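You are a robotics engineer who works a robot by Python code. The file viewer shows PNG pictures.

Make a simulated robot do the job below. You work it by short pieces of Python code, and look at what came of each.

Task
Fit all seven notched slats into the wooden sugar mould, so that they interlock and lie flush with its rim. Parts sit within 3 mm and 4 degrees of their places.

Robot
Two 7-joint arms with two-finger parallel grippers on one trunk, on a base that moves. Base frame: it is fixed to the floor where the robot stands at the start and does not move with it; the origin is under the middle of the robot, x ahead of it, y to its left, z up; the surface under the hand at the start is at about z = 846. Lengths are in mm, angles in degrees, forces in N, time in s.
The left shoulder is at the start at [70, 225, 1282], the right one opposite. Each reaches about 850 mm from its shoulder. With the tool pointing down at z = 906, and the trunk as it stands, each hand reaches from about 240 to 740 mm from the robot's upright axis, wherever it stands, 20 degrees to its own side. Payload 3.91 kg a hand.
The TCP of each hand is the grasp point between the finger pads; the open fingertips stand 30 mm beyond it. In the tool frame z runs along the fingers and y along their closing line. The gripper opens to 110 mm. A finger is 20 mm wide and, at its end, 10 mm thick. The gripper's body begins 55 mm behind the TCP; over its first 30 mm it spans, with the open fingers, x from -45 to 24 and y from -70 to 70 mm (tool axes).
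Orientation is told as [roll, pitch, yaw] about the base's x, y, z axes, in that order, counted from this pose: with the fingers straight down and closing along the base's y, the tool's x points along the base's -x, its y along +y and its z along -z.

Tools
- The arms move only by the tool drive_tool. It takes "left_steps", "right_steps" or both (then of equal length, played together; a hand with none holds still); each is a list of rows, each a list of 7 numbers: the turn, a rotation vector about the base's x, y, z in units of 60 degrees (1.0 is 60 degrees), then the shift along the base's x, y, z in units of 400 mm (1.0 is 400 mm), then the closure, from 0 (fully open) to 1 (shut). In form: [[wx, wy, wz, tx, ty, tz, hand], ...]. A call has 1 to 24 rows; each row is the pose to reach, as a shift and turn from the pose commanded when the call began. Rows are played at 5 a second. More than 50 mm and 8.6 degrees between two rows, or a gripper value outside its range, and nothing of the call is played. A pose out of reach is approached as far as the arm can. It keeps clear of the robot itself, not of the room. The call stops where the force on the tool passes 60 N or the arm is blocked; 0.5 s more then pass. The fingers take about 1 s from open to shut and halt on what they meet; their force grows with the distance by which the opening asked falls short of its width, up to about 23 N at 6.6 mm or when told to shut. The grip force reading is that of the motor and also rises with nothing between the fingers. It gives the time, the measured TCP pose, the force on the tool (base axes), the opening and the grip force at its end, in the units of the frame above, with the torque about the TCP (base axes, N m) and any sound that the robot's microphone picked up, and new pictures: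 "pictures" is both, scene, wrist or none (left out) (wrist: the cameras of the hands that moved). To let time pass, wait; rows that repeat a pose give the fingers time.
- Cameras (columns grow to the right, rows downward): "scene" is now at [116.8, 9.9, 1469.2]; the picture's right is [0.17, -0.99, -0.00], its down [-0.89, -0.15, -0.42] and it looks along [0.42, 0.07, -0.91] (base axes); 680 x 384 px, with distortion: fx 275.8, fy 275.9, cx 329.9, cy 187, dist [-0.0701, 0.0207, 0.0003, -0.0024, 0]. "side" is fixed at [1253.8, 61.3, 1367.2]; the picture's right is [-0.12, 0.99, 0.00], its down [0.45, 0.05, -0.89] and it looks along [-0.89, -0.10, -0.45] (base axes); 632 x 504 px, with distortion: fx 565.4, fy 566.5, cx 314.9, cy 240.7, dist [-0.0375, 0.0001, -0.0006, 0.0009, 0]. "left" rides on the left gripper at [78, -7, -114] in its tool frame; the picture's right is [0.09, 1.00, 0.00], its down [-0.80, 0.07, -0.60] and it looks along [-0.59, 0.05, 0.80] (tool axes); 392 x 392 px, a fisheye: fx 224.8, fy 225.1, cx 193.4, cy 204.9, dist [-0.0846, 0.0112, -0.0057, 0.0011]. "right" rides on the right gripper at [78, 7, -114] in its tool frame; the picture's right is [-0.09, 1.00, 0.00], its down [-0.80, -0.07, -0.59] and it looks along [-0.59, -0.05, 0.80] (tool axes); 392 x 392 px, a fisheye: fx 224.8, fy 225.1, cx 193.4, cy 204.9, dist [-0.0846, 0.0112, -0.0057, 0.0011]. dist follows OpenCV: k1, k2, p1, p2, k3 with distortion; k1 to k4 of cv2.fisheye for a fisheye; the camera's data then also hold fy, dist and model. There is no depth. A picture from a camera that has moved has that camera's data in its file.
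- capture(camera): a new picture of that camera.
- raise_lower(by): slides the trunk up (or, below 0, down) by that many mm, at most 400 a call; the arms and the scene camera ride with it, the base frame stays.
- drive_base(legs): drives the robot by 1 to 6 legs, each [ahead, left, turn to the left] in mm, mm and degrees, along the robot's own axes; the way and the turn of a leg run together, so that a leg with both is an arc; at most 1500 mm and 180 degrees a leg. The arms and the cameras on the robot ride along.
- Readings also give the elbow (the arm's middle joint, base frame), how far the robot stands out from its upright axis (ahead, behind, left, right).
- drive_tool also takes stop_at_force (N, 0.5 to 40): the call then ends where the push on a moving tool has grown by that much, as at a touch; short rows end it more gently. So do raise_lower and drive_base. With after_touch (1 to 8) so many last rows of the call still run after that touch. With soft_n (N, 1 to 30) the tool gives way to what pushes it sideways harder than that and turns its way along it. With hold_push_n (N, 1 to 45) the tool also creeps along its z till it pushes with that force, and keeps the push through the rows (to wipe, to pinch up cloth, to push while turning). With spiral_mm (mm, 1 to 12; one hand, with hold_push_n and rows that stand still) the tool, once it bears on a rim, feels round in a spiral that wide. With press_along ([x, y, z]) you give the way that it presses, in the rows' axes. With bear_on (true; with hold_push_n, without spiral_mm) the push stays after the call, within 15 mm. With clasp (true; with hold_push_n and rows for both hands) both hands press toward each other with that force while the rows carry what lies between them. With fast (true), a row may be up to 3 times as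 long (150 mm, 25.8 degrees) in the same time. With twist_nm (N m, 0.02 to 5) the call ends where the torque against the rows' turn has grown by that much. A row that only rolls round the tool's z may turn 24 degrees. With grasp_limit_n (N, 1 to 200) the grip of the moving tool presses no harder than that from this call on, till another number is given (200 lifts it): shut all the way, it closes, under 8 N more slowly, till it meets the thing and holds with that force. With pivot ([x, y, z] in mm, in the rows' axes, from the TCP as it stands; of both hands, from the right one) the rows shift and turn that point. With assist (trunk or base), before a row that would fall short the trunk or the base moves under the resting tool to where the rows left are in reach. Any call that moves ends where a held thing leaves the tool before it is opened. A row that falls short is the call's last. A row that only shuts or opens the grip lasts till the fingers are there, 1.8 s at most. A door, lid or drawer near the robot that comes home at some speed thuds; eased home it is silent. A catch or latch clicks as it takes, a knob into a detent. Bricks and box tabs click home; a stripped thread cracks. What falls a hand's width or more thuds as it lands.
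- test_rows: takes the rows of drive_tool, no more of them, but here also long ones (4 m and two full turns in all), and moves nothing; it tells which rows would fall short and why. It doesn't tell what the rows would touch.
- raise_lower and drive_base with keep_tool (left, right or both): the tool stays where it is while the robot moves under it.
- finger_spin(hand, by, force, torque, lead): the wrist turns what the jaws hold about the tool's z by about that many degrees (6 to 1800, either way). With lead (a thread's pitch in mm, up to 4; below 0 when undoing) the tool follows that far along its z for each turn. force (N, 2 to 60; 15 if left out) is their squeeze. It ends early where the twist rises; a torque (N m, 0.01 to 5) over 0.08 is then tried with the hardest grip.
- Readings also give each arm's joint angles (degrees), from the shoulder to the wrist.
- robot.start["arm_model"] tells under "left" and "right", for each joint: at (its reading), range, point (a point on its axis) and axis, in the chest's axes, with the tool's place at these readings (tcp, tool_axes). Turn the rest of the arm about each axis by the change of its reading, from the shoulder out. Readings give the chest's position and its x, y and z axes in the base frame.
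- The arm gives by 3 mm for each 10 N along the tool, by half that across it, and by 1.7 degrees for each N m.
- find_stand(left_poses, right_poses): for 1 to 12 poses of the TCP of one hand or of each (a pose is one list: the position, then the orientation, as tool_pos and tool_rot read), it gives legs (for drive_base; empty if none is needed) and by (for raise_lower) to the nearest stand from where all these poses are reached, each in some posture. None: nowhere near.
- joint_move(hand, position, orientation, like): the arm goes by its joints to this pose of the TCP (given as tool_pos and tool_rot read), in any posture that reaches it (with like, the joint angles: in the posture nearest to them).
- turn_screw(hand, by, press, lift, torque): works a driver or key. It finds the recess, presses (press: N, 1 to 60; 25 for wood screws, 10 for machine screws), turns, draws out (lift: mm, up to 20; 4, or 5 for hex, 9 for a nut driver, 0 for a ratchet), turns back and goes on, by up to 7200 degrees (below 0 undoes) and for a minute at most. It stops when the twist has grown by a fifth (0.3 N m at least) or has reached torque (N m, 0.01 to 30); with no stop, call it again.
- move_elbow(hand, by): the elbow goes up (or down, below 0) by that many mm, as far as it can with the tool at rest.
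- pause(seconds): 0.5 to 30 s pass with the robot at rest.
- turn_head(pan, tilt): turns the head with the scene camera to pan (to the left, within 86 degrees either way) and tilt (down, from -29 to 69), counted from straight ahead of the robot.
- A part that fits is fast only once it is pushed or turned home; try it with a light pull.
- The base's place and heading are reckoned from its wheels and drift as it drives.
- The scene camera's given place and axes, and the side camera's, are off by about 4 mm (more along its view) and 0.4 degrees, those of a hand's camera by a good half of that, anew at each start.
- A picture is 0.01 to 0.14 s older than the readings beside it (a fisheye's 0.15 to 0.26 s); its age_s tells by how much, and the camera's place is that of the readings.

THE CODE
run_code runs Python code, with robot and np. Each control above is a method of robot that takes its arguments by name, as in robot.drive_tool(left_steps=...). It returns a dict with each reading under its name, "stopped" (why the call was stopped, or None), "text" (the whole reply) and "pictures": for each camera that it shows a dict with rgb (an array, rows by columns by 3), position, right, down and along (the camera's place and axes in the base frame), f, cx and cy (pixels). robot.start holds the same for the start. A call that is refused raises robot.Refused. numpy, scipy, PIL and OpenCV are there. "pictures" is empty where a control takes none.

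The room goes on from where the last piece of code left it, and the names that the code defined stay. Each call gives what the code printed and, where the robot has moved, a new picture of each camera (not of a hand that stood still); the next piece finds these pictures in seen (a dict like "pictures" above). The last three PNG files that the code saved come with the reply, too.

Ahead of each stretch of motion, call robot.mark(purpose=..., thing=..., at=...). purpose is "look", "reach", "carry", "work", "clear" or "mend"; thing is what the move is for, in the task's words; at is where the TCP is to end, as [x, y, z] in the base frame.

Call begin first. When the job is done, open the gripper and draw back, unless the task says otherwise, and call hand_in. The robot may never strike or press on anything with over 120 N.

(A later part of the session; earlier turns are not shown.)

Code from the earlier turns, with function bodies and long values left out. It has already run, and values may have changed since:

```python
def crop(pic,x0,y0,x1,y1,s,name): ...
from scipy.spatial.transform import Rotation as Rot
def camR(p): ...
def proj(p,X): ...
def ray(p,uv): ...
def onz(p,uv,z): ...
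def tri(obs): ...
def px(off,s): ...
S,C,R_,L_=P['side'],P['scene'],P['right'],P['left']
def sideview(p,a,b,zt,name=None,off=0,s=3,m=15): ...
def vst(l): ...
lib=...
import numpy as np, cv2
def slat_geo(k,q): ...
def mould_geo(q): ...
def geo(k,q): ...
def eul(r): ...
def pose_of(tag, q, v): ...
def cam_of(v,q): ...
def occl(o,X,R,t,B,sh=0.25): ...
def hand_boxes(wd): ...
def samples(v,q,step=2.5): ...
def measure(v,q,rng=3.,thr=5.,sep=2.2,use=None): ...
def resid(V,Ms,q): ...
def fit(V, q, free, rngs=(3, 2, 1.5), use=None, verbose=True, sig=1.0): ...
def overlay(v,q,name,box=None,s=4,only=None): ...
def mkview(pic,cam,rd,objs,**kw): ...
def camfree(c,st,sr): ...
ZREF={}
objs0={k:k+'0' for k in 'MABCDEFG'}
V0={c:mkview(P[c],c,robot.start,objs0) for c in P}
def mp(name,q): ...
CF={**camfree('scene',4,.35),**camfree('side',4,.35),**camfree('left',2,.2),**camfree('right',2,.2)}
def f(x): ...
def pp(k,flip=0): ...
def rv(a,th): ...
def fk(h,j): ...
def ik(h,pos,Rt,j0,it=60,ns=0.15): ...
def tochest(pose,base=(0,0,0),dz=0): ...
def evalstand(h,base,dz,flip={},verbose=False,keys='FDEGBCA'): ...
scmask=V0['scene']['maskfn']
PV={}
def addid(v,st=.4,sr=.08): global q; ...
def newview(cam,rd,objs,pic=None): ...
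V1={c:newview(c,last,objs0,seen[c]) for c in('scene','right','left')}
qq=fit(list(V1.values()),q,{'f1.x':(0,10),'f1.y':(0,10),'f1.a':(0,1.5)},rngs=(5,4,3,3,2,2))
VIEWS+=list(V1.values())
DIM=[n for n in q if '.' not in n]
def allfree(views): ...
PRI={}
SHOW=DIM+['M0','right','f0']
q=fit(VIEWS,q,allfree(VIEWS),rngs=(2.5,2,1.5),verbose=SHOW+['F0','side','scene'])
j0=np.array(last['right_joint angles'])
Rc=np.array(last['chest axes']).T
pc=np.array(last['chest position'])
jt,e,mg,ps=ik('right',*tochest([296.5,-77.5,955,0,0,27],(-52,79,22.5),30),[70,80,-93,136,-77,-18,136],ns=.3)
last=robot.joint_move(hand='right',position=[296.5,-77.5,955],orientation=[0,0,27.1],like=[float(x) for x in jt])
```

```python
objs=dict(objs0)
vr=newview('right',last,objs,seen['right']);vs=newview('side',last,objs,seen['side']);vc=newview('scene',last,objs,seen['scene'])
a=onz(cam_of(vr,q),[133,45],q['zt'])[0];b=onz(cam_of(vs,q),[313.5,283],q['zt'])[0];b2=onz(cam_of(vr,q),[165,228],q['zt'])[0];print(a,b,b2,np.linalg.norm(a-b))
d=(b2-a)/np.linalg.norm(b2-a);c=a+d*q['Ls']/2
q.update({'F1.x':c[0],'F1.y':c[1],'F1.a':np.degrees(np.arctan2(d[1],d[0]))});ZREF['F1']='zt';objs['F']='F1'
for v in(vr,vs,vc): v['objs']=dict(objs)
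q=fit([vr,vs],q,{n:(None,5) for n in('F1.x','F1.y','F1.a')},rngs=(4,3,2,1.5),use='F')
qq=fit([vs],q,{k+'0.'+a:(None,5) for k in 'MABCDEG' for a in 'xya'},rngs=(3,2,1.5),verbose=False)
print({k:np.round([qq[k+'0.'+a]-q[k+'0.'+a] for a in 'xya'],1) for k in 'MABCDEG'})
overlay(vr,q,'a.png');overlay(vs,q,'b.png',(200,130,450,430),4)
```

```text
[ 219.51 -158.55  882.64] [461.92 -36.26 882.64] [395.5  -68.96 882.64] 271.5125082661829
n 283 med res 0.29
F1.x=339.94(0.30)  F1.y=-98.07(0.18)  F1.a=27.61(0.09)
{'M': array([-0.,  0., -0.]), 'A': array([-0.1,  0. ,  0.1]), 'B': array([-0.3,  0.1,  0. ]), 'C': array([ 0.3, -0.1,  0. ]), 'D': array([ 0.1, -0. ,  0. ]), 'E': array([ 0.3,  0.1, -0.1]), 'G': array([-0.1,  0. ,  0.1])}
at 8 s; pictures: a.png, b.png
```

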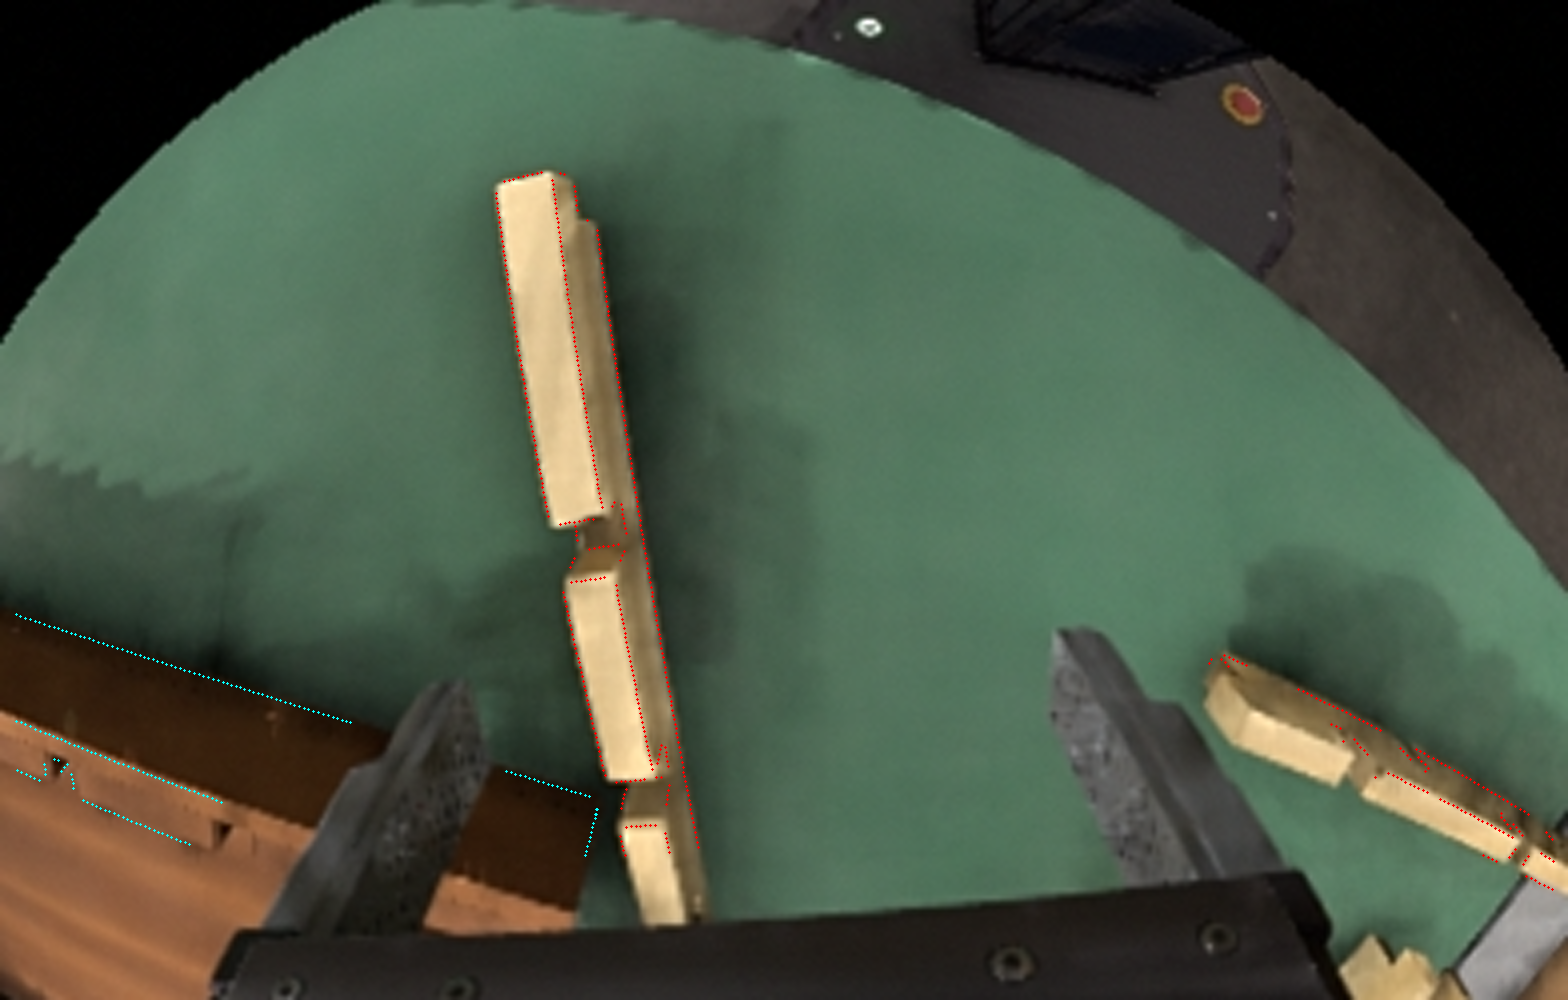

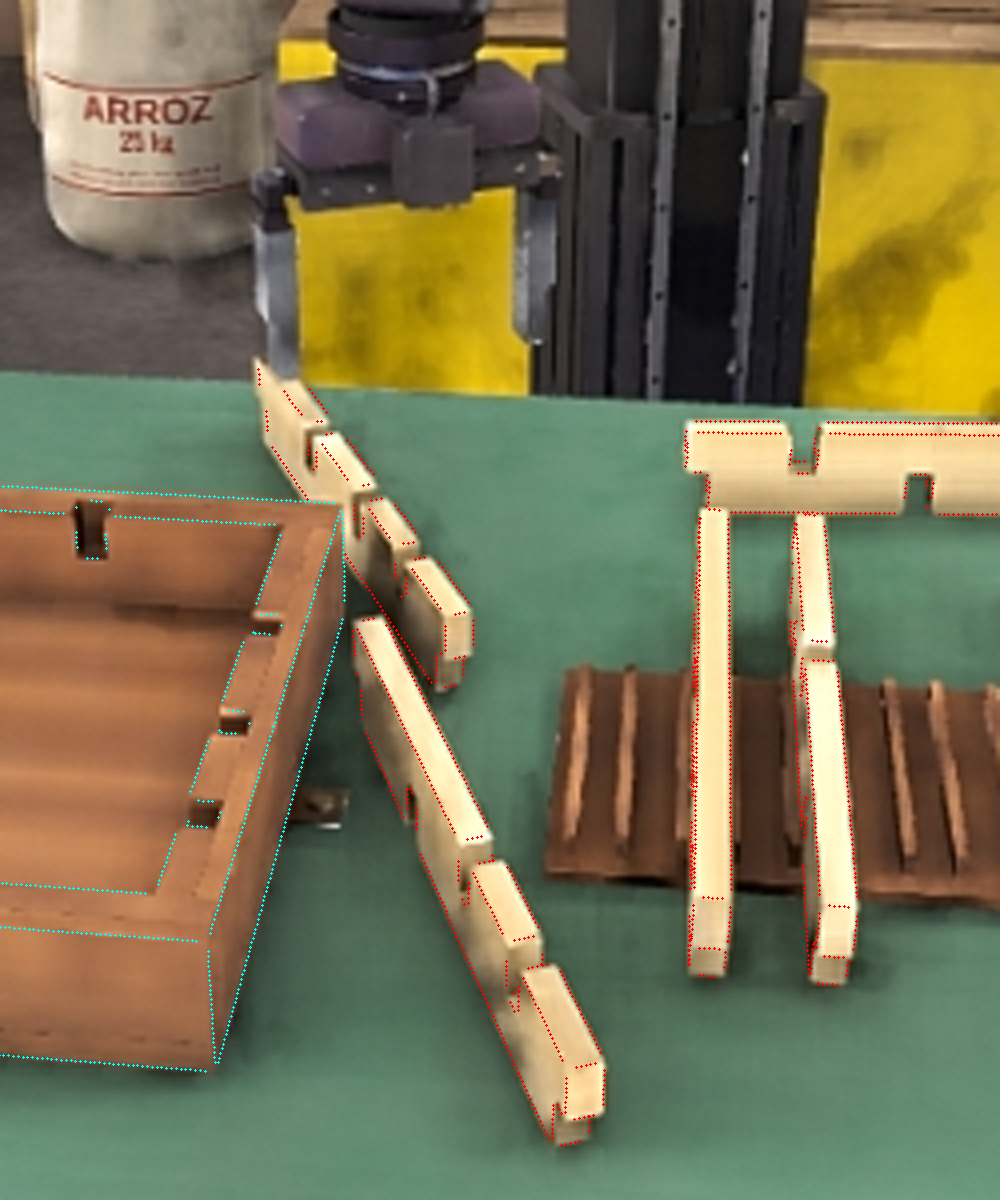

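```python
VIEWS+=[vr]
q=fit(VIEWS,q,allfree(VIEWS),rngs=(2,1.5),verbose=['M0','right','F1','zt'])
from scipy.interpolate import BSpline
cmd=dict(p=np.array([296.5,-77.5,955.]),R=eul([0,0,27.1]))
def clo(w): return float(np.clip(1-w/110,0,1))
def yawof(R): return np.degrees(np.arctan2(R[1,0],R[0,0]))
def rows_to(way,R1=None,grip=1.,n=None,vmax=42,rot=(0,1),g0=None,gspan=(0,.6),wmax=8.3,turn=None):
    pts=np.array([cmd['p']]+[np.array(w,float) for w in way]);k=min(2,len(pts)-1)
    kn=np.r_[np.zeros(k),np.linspace(0,1,len(pts)-k+1),np.ones(k)];c=BSpline(kn,pts,k)(np.linspace(0,1,600))
    L=np.r_[0,np.cumsum(np.linalg.norm(np.diff(c,axis=0),axis=1)+1e-9)]
    w=np.zeros(3) if R1 is None else np.degrees(Rot.from_matrix(R1@cmd['R'].T).as_rotvec())
    for N in ([n] if n else range(2,70)):
        t=np.linspace(0,1,401);a=min(.45,3/N);vel=np.sin(np.pi/2*np.clip(np.minimum(t,1-t)/a,0,1))+1e-6;sN=np.r_[0,np.cumsum((vel[1:]+vel[:-1]))];sN/=sN[-1]
        tt=np.arange(0,N+1)/N;s=np.interp(tt,t,sN)
        Pn=np.stack([np.interp(s*L[-1],L,c[:,i]) for i in range(3)],1)-cmd['p']
        u=np.clip((s-rot[0])/(rot[1]-rot[0]),0,1)
        if np.linalg.norm(np.diff(Pn,axis=0),axis=1).max()<=vmax and np.diff(u).max()*np.linalg.norm(w)<=wmax: break
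    g=np.full(N+1,grip) if g0 is None else g0+(grip-g0)*np.clip((tt-gspan[0])/(gspan[1]-gspan[0]),0,1)
    return np.c_[u[:,None]*w/60,Pn/400,g][1:]
def brief(r): print('t',r['time'],'pos',r['right_tool_pos'],'rot',r['right_tool_rot'],'F',r['right_force'],'T',r['right_wrist_torque'],'w',r['right_width'],'gf',r['right_finger_force'],'j',r['right_joint angles'],'chest',r['chest position'][2],'stopped',r['stopped'],{k:v for k,v in r.items() if k not in robot.start})
def play(rows,**kw):
    global last
    rows=np.array(rows,float)
    while len(rows):
        m=len(rows) if len(rows)<=24 else (len(rows)+1)//2
        last=robot.drive_tool(right_steps=rows[:m].tolist(),**kw);brief(last)
        e=rows[m-1].copy()
        if last['stopped']:
            cmd['p']=np.array(last['right_tool_pos'],float);cmd['R']=eul(last['right_tool_rot']);return last
        cmd['p']=cmd['p']+e[3:6]*400;cmd['R']=Rot.from_rotvec(np.radians(e[:3]*60)).as_matrix()@cmd['R']
        rows=rows[m:];rows[:,:6]-=e[:6]
    return last
def test(rows):
    rows=np.array(rows);i=np.unique(np.linspace(0,len(rows)-1,min(24,len(rows))).round().astype(int))
    t=robot.test_rows(right_steps=rows[i].tolist())['text'];print(len(rows),'rows:',t);return 'would fall short' not in t
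Rg,tg=pose_of('F1',q,None);g=tg+Rg@[-3,0,2]
rows=rows_to([g+[0,0,55],g],Rg,clo(36),n=8,g0=0.)
if test(rows):
    robot.mark(purpose='reach',thing='first notched slat (short, all notches up)',at=g.tolist());play(rows);print(cmd['p'],yawof(cmd['R']))
```

```text
n 7139 med res 0.15
zt=882.42(0.99)  right.tx=2.50(0.95)  right.ty=1.06(1.02)  right.tz=-2.61(1.00)  right.rx=0.23(0.10)  right.ry=-0.05(0.09)  right.rz=-0.09(0.09)  M0.x=547.53(1.11)  M0.y=-280.95(1.05)  M0.z=894.55(1.00)  M0.a=0.93(0.11)  F1.x=340.54(0.94)  F1.y=-98.45(0.99)  F1.a=27.70(0.15)
8 rows: every row is in reach
t 10.3 pos [338.4, -100.7, 883.8] rot [-0.1, 0.0, 27.8] F [0.2, 1.4, 0.2] T [-0.02, 0.01, -0.01] w 36.4 gf 0.0 j [50.8, 81.0, -85.7, 123.9, -63.2, -23.7, 121.8] chest 1312.0 stopped None {"right joints allow a turn about the tool's z of": [50.0, -290.0]}
[337.88 -99.84 884.42] 27.70342673861675
at 10 s; pictures: scene, right, side
```

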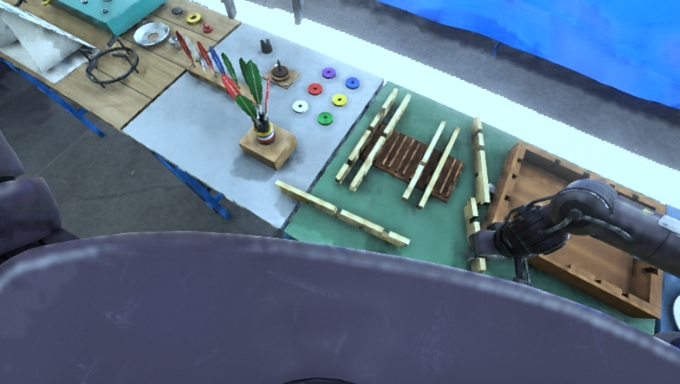

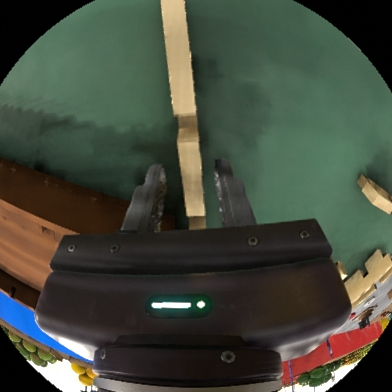

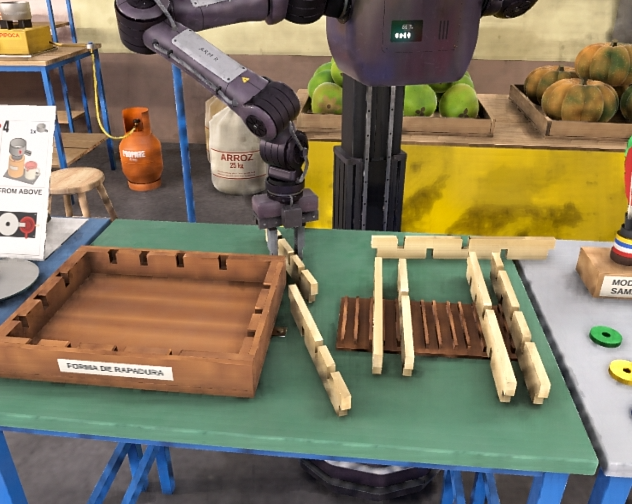

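```python
vr=newview('right',last,objs,seen['right']);VIEWS+=[vr]
for v in VIEWS:
    if v['cam']=='right': print(v['Rh'].T@(v['pic']['position']-v['th']),Rot.from_matrix(camR(v['pic'])@v['Rh']).as_euler('xyz',degrees=True))
q=fit(VIEWS,q,allfree(VIEWS),rngs=(3,2,1.5),verbose=SHOW+['F1'])
overlay(vr,q,'a.png')
NAME={'F':'first notched slat (short, all notches up)','D':'second notched slat (long)','E':'third notched slat (short)','G':'fourth notched slat (long)','B':'fifth notched slat (short)','C':'sixth notched slat (long)','A':'seventh notched slat (short, all notches down)'}
play([[0,0,0,0,0,0,1]])
```

```text
[-77.19   7.83 114.69] [-176.12  -36.3    83.59]
[-77.65   5.28 115.8 ] [-176.2   -36.48   83.57]
[-76.78   6.01 114.19] [-176.22  -36.3    83.65]
[-77.17   5.89 114.71] [-176.08  -36.22   83.66]
n 7372 med res 0.15
Ls=273.50(0.72)  Ll=352.61(0.82)  H=43.08(0.26)  t=12.38(0.08)  e=11.55(0.48)  w=13.45(0.49)  c=-0.18(0.31)  cd=-0.38(1.12)  l1=-45.97(0.37)  l2=23.80(0.38)  l3=81.14(0.48)  n4=-120.26(0.47)  n3=-63.32(0.50)  n2=4.02(0.40)  n1=80.75(0.46)  Wx=253.76(0.50)  Wy=333.10(0.55)  wall=22.21(0.15)  pw=13.06(0.64)  pd=12.88(0.36)  pc=0.93(0.44)  Ho=55.04(0.27)  zt=882.38(0.97)  zr=888.23(0.98)  right.tx=2.27(0.94)  right.ty=1.02(0.99)  right.tz=-2.39(0.98)  right.rx=0.23(0.10)  right.ry=-0.05(0.09)  right.rz=-0.10(0.09)  f0.x=1.57(0.76)  f0.y=-1.03(0.84)  f0.a=-0.02(0.07)  M0.x=547.49(1.07)  M0.y=-280.98(0.99)  M0.z=894.57(0.98)  M0.a=0.91(0.11)  F1.x=340.76(0.92)  F1.y=-98.56(0.94)  F1.a=27.70(0.13)
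t 11.3 pos [338.2, -100.8, 884.1] rot [-0.1, 0.0, 27.8] F [0.1, 0.7, -1.2] T [0.01, 0.01, 0.02] w 11.6 gf 22.9 j [50.8, 81.0, -85.7, 123.9, -63.2, -23.6, 121.8] chest 1312.0 stopped None {'left_mean force': [0.12, 0.12, 0.03], 'right_mean force': [0.15, -0.19, 0.23], "right joints allow a turn about the tool's z of": [50.0, -290.0]}
at 11 s; pictures: scene, right, side, a.png
```

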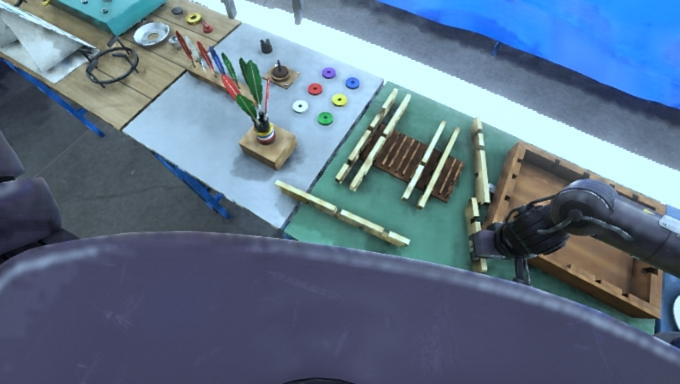

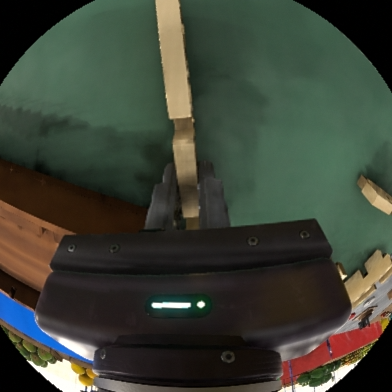

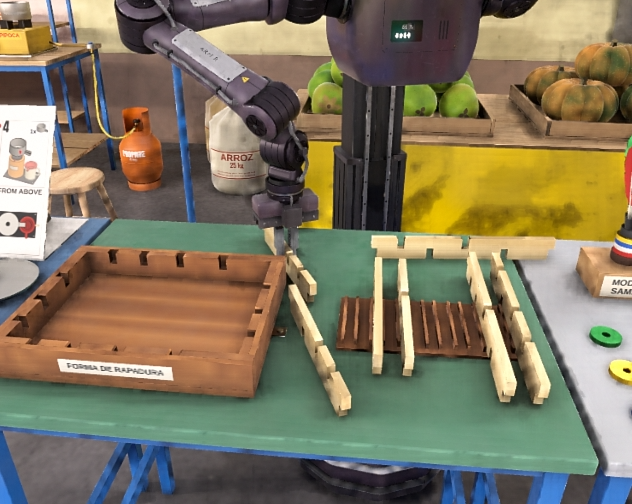

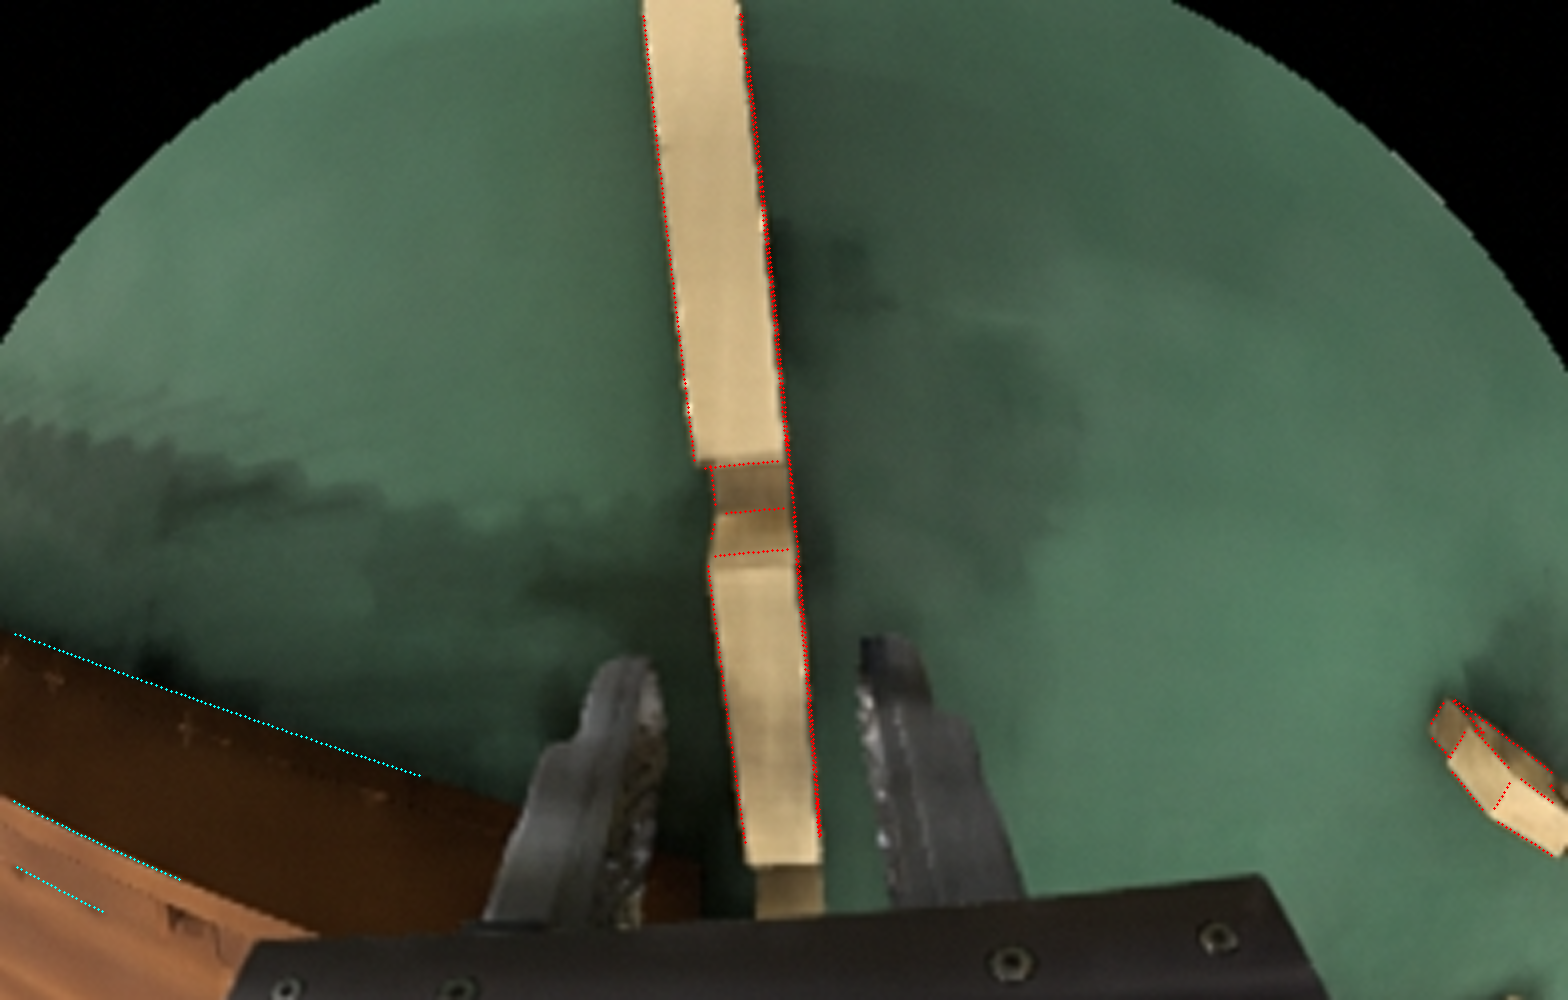

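```python
lib2=r'''
MT=np.array([-77.5,6.6,114.4]);MR=Rot.from_euler('xyz',[-176.155,-36.32,83.62],degrees=True).as_matrix()
def hand_from_pic(p):
    Rh=camR(p).T@MR;return Rh,p['position']-Rh@MT
def hand_of(v,q):
    i=v.get('hid')
    if not i: return v['Rh'],v['th']
    return Rot.from_rotvec(np.radians([q[i+'.rx'],q[i+'.ry'],q[i+'.rz']])).as_matrix()@v['Rh'],v['th']+np.array([q[i+'.tx'],q[i+'.ty'],q[i+'.tz']])
_pose_of=pose_of;_cam_of=cam_of
def pose_of(tag,q,v):
    if tag[0]=='h':
        Rh,th=hand_of(v,q);return _pose_of(tag,q,dict(Rh=Rh,th=th))
    return _pose_of(tag,q,v)
def cam_of(v,q):
    if v['cam']=='right' and v.get('hid'):
        Rh,th=hand_of(v,q);p=dict(v['pic']);p['position']=th+Rh@MT;p['right'],p['down'],p['along']=MR@Rh.T
        return _cam_of(dict(pic=p,cam='right'),q)
    return _cam_of(v,q)
def hand_boxes(wd):
    h=wd/2+(1.6 if wd<14 else 0);B=[]
    for s in(-1,1):
        B+=[[(-12,s*(h-.7),-10),(12,s*(h+14),32)],[(-13,s*(h-.7),-60),(13,s*(h+20),10)]]
    B+=[[(-46,-80,-90),(24,80,-55)]]
    B=np.array(B,float);return np.stack([B.min(1),B.max(1)],1)
def snap(cams=('right','side')):
    pr=robot.capture(camera='right')['pictures']['right'];R1,t1=hand_from_pic(pr)
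    R2,t2=eul(last['right_tool_rot']),np.array(last['right_tool_pos'],float)
    Rh=Rot.from_matrix([R1,R2]).mean().as_matrix();th=(t1+t2)/2
    print('cam-cmd',t1-cmd['p'],Rot.from_matrix(R1@cmd['R'].T).as_rotvec(degrees=True),'read-cmd',t2-cmd['p'],Rot.from_matrix(R2@cmd['R'].T).as_rotvec(degrees=True))
    i='v%d'%len(PV);PV[i]=camfree(i,.5,.08);q.update({n:0. for n in PV[i]});out=[]
    for c in cams:
        v=mkview(pr if c=='right' else robot.capture(camera=c)['pictures'][c],c,last,objs);v.update(Rh=Rh,th=th,hid=i,cmd=(cmd['R'].copy(),cmd['p'].copy()))
        v['hands'][1]=(Rh,th,last['right_width'])
        if c=='side': v['frame']='f0'
        if c=='scene': v['maskfn']=scmask;addid(v)
        out.append(v)
    return out
_allfree=allfree
def allfree(views):
    fr=_allfree(views)
    for v in views:
        if 'hid' in v: fr.update(PV[v['hid']])
    for n in DIM:
        if n in PRI: fr[n]=PRI[n]
    return fr
def hold(k):
    R,t=pose_of(objs[k],q,None);Rh=cmd['R'];tl=Rh.T@(t-cmd['p']);a=180. if abs(yawof(Rh.T@R))>90 else 0.;h='h'+k
    q.update({h+'.x':tl[0],h+'.y':0.,h+'.z':tl[2],h+'.a':a,h+'.r':0.,h+'.p':0.})
    PRI.update({h+'.x':(tl[0],.7),h+'.y':(0,.2),h+'.z':(tl[2],.5),h+'.a':(a,.1),h+'.r':(0,.2),h+'.p':(0,.3)});objs[k]=h
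'''
exec(lib2)
for v in VIEWS:
    if 'id' in v: PV[v['id']]=camfree(v['id'],.7,.1)
hold('F');q['c']=1.8;q['cd']=0
vh=snap(('right',));VIEWS+=vh
q=fit(VIEWS,q,allfree(VIEWS),rngs=(4,3,2,1.5),verbose=SHOW+['F1','hF'])
overlay(vh[0],q,'a.png',(110,0,270,240),5);crop(vh[0]['pic'],110,0,270,240,5,'b.png');crop(S,365,228,565,268,7,'c.png');
```

```text
cam-cmd [ 0.92 -1.73 -0.1 ] [-0.2   0.06  0.11] read-cmd [ 0.32 -0.96 -0.32] [-0.09 -0.05  0.1 ]
n 7853 med res 0.15
Ls=273.34(0.72)  Ll=352.33(0.81)  H=43.05(0.25)  t=12.36(0.08)  e=11.58(0.45)  w=13.43(0.47)  c=-0.16(0.28)  cd=-0.00(2.00)  l1=-45.69(0.33)  l2=23.54(0.35)  l3=81.07(0.47)  n4=-120.35(0.46)  n3=-63.31(0.49)  n2=3.95(0.40)  n1=80.69(0.42)  Wx=253.62(0.50)  Wy=332.90(0.57)  wall=22.19(0.15)  pw=13.03(0.63)  pd=12.98(0.31)  pc=0.96(0.42)  Ho=55.05(0.26)  zt=882.70(0.76)  zr=888.59(0.79)  right.tx=3.11(0.31)  right.ty=0.69(0.64)  right.tz=-2.62(0.81)  right.rx=0.27(0.10)  right.ry=-0.05(0.08)  right.rz=-0.11(0.08)  f0.x=1.25(0.78)  f0.y=-0.94(0.93)  f0.a=-0.02(0.08)  M0.x=547.01(0.81)  M0.y=-280.00(0.74)  M0.z=894.90(0.78)  M0.a=0.91(0.10)  F1.x=340.17(0.62)  F1.y=-98.07(0.52)  F1.a=27.68(0.11)  hF.x=3.25(0.58)  hF.y=-0.06(0.20)  hF.z=-2.11(0.47)  hF.a=-0.01(0.08)  hF.r=-0.00(0.20)  hF.p=-0.01(0.29)
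at 11 s; pictures: a.png, b.png, c.png
```

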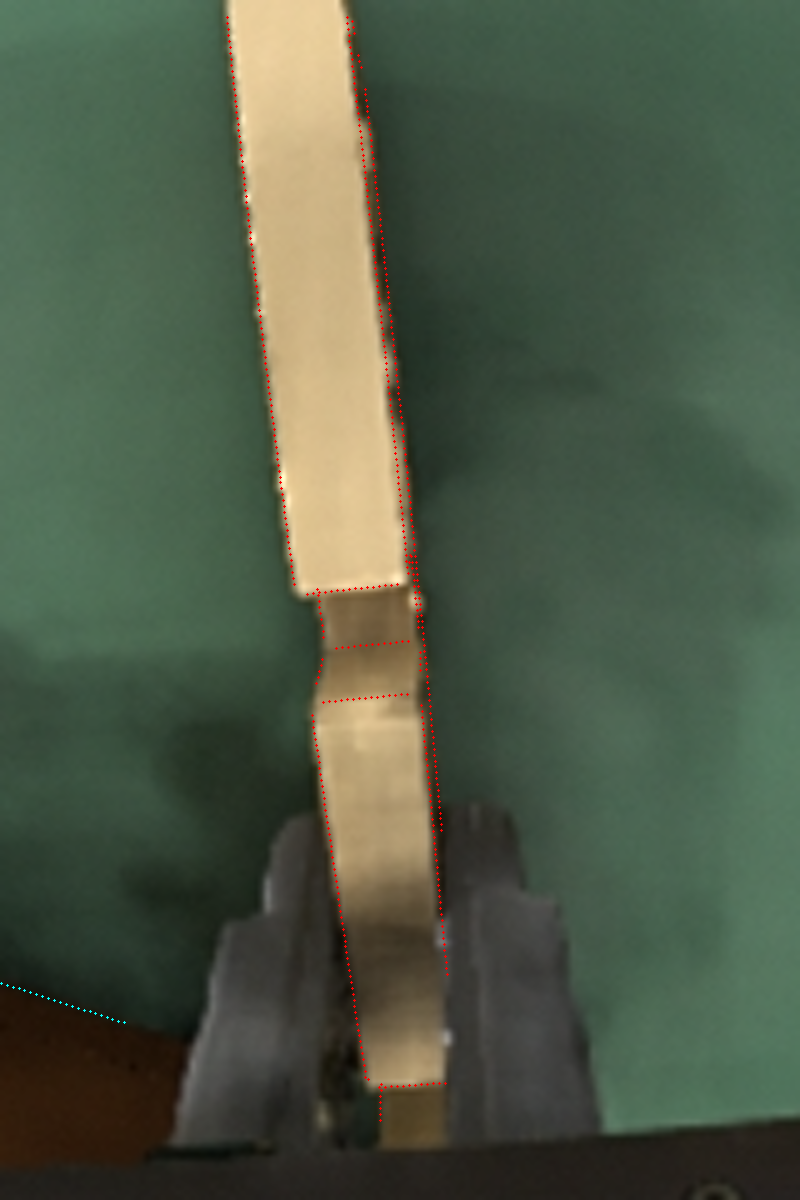

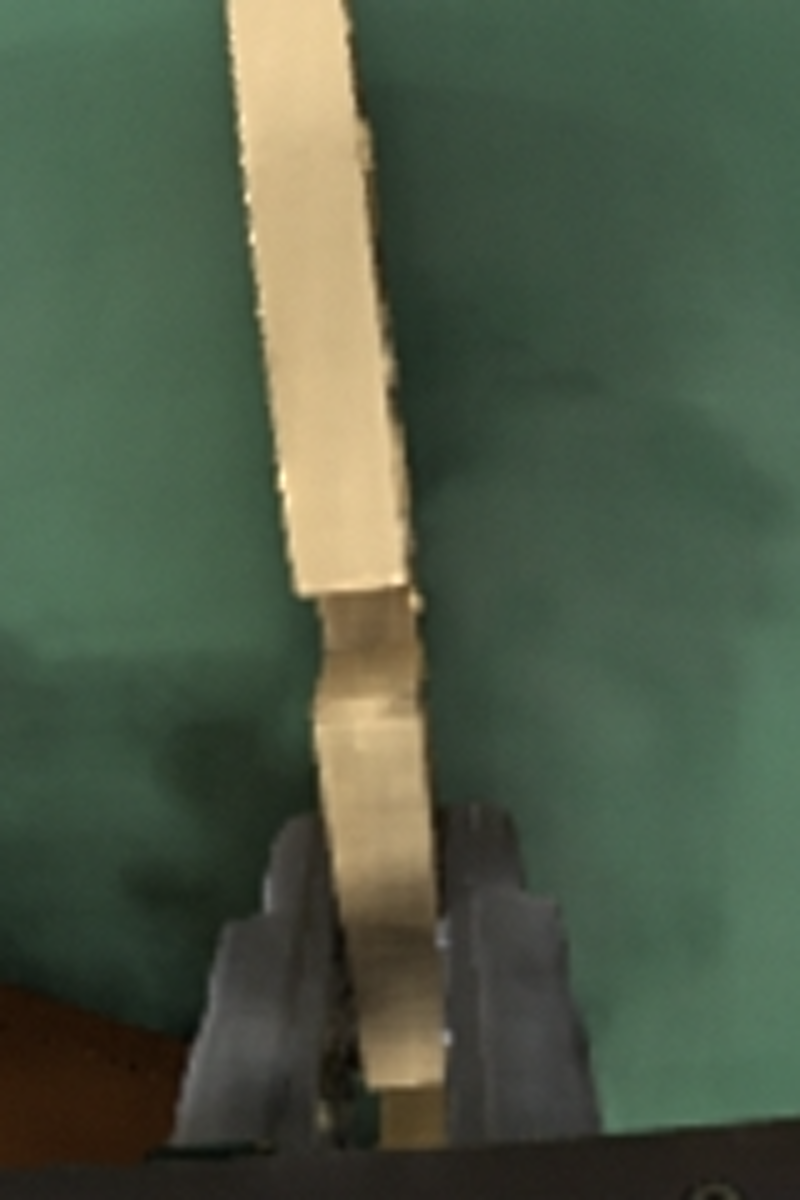

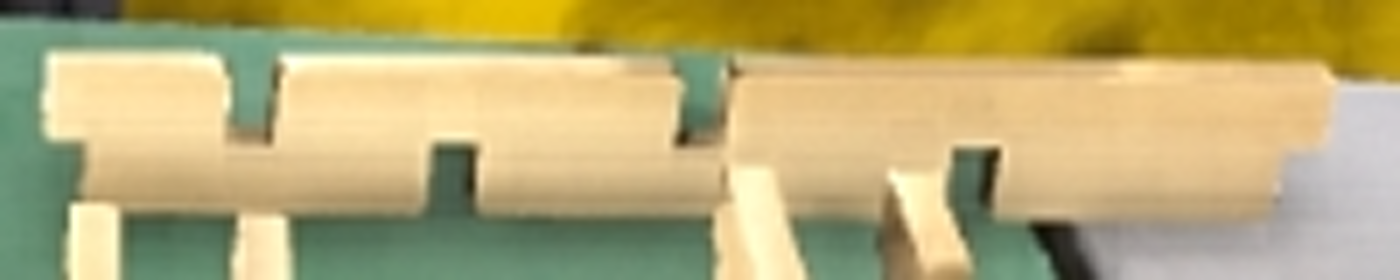

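```python
src=lib[lib.index('def slat_geo'):lib.index('def geo(')]
src=src.replace("(s-w,-4)","(s-w,-q['ch'])").replace("(s+w,-4)","(s+w,-q['ch'])").replace("not in(-4,-H+4)","!=-H+4")
exec(src)
q['ch']=2.5;DIM.append('ch');SHOW.append('ch');q['c']=1.5;q['l1']=-45.3;q['l2']=24.6;q['hF.x']=4;PRI['c']=(1.5,.3);PRI['cd']=(0,.2)
q=fit(VIEWS,q,allfree(VIEWS),rngs=(2,2,1.5),verbose=SHOW+['F1','hF'])
overlay(vh[0],q,'a.png',(110,0,270,240),4)
def seat_pose(k):
    Rs,ts=pose_of('@'+k+MTAG,{**q,**{'s'+k+'.'+a:0 for a in 'xyza'}},None);h='h'+k
    Rl=eul([q[h+'.r'],q[h+'.p'],q[h+'.a']]);tl=np.array([q[h+'.x'],q[h+'.y'],q[h+'.z']])
    Rh=Rs@Rl.T;return Rh,ts-Rh@tl
MTAG='M0'
Rs,ts=seat_pose('F');p0=cmd['p']
rows=rows_to([p0+[-2,4,55],p0+[-2,4,92],p0+[40,-50,92],ts+[0,0,82],ts+[0,0,53]],Rs,1.,rot=(.22,.88))
print((rows[:,3:6]*400+p0).round())
if test(rows):
    robot.mark(purpose='carry',thing=NAME['F'],at=ts.tolist());play(rows)
```

```text
n 7825 med res 0.15
Ls=273.55(0.72)  Ll=352.73(0.80)  H=43.23(0.25)  t=12.30(0.08)  e=11.52(0.46)  w=13.12(0.37)  c=1.62(0.20)  cd=-0.00(0.20)  l1=-45.64(0.34)  l2=24.07(0.35)  l3=81.10(0.47)  n4=-120.15(0.46)  n3=-63.36(0.49)  n2=3.95(0.40)  n1=80.50(0.39)  Wx=253.60(0.50)  Wy=332.81(0.57)  wall=22.19(0.15)  pw=12.95(0.60)  pd=12.97(0.32)  pc=1.02(0.41)  Ho=55.05(0.25)  zt=882.88(0.77)  zr=888.94(0.79)  ch=2.45(0.61)  right.tx=3.07(0.30)  right.ty=0.13(0.64)  right.tz=-2.94(0.83)  right.rx=0.28(0.10)  right.ry=-0.09(0.08)  right.rz=-0.12(0.08)  f0.x=1.16(0.78)  f0.y=-1.02(0.93)  f0.a=-0.03(0.08)  M0.x=546.39(0.81)  M0.y=-279.77(0.73)  M0.z=894.85(0.78)  M0.a=0.91(0.10)  F1.x=340.06(0.63)  F1.y=-97.94(0.52)  F1.a=27.69(0.11)  hF.x=3.62(0.58)  hF.y=-0.04(0.20)  hF.z=-2.09(0.47)  hF.a=-0.03(0.08)  hF.r=-0.01(0.19)  hF.p=-0.02(0.28)
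[[ 338.  -99.  894.]
 [ 337.  -97.  921.]
 [ 336.  -96.  958.]
 [ 354. -119.  976.]
 [ 378. -149.  977.]
 [ 402. -178.  977.]
 [ 427. -207.  977.]
 [ 452. -236.  978.]
 [ 477. -266.  978.]
 [ 502. -295.  976.]
 [ 526. -322.  970.]
 [ 541. -340.  959.]
 [ 544. -343.  950.]]
13 rows: every row is in reach
t 14.4 pos [544.0, -344.8, 949.2] rot [-0.1, -0.1, 1.2] F [0.3, 0.4, 0.1] T [-0.03, 0.03, 0.01] w 11.6 gf 22.8 j [63.7, 82.2, -78.5, 66.9, -74.9, 2.3, 96.0] chest 1312.2 stopped None {"right joints allow a turn about the tool's z of": [70.0, -270.0]}
at 14 s; pictures: scene, right, side, a.png
```

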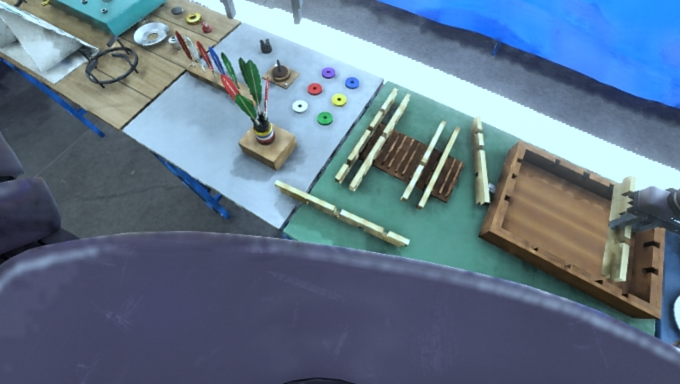

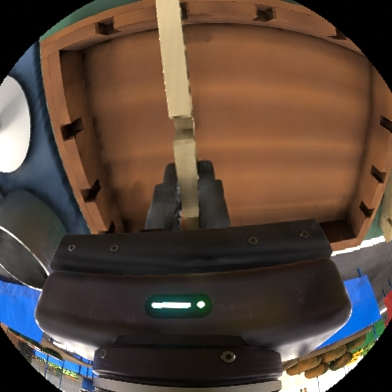

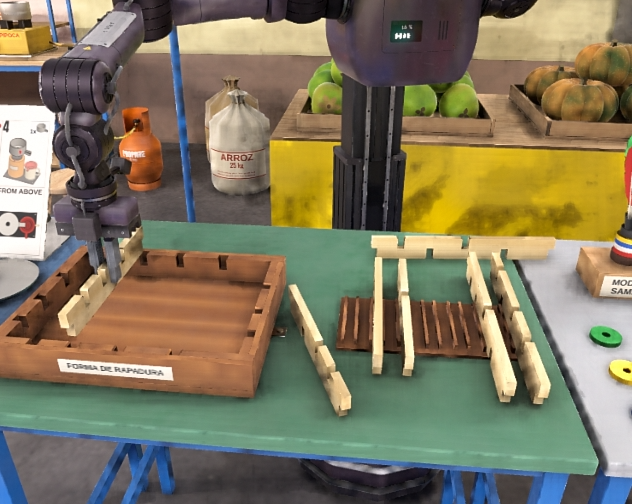

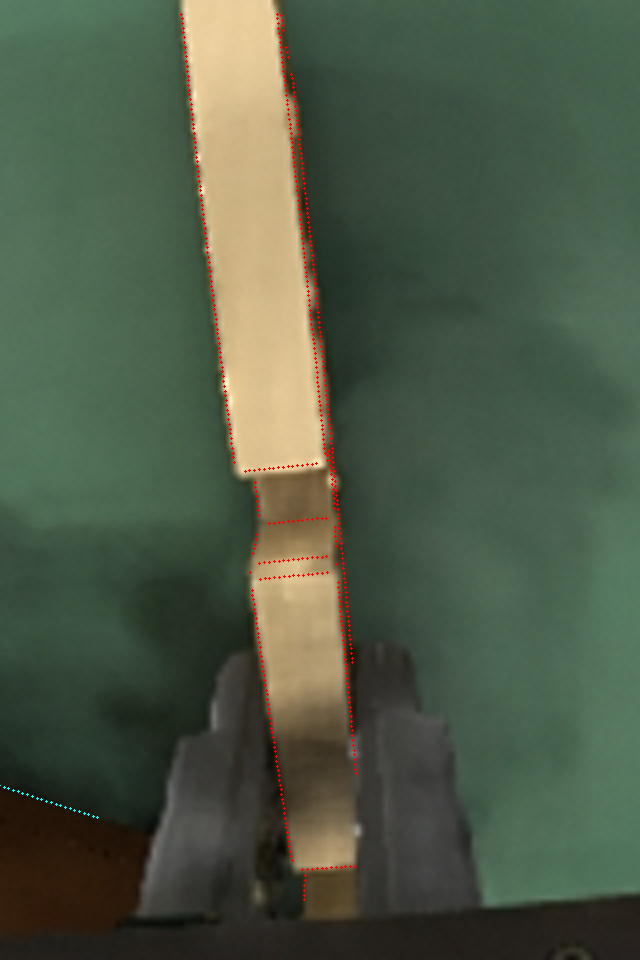

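```python
def err(k,v):
    Rs,ts=seat_pose(k);Rh,th=hand_of(v,q)
    dp=ts-th;dR=Rs@Rh.T
    print('hand fit',th,'fit-cmd',th-cmd['p'],Rot.from_matrix(Rh@cmd['R'].T).as_rotvec(degrees=True),'\nneed shift',dp,'turn',Rot.from_matrix(dR).as_rotvec(degrees=True));return dp,dR
vh=snap();VIEWS+=vh
q=fit(VIEWS,q,allfree(VIEWS),rngs=(3,2,2,1.5),verbose=SHOW+['hF',vh[0]['hid']])
dp,dR=err('F',vh[0])
overlay(vh[0],q,'a.png');crop(vh[0]['pic'],0,0,392,250,4,'b.png');overlay(vh[1],q,'c.png',(0,200,300,410),5);
```

```text
cam-cmd [ 0.7  -2.21 -1.14] [-0.12 -0.1   0.36] read-cmd [ 0.22 -1.66 -0.75] [-0.11 -0.13  0.26]
n 9823 med res 0.15
Ls=273.37(0.61)  Ll=352.59(0.70)  H=43.28(0.19)  t=12.26(0.07)  e=11.56(0.36)  w=13.29(0.31)  c=1.67(0.19)  cd=0.00(0.20)  l1=-45.76(0.26)  l2=24.01(0.27)  l3=81.00(0.36)  n4=-120.18(0.35)  n3=-63.47(0.36)  n2=3.98(0.29)  n1=80.56(0.33)  Wx=253.40(0.40)  Wy=332.54(0.43)  wall=22.24(0.12)  pw=13.04(0.40)  pd=12.99(0.22)  pc=0.88(0.29)  Ho=54.90(0.20)  zt=882.73(0.58)  zr=888.82(0.60)  ch=2.34(0.64)  right.tx=3.06(0.27)  right.ty=-0.00(0.57)  right.tz=-2.14(0.56)  right.rx=0.29(0.08)  right.ry=-0.08(0.07)  right.rz=-0.18(0.06)  f0.x=0.60(0.73)  f0.y=-0.78(0.86)  f0.a=-0.04(0.07)  M0.x=545.80(0.62)  M0.y=-279.70(0.45)  M0.z=894.75(0.57)  M0.a=0.86(0.07)  hF.x=3.42(0.53)  hF.y=0.02(0.19)  hF.z=-1.95(0.45)  hF.a=-0.09(0.07)  hF.r=-0.01(0.18)  hF.p=-0.15(0.20)  v10.tx=0.48(0.41)  v10.ty=0.13(0.42)  v10.tz=-0.39(0.33)  v10.rx=0.04(0.06)  v10.ry=-0.03(0.07)  v10.rz=-0.10(0.06)
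hand fit [ 544.71 -344.95  948.61] fit-cmd [ 0.93 -1.8  -1.34] [-0.08 -0.14  0.21] 
need shift [ -1.37   1.71 -51.91] turn [ 0.08  0.27 -0.2 ]
at 14 s; pictures: a.png, b.png, c.png
```

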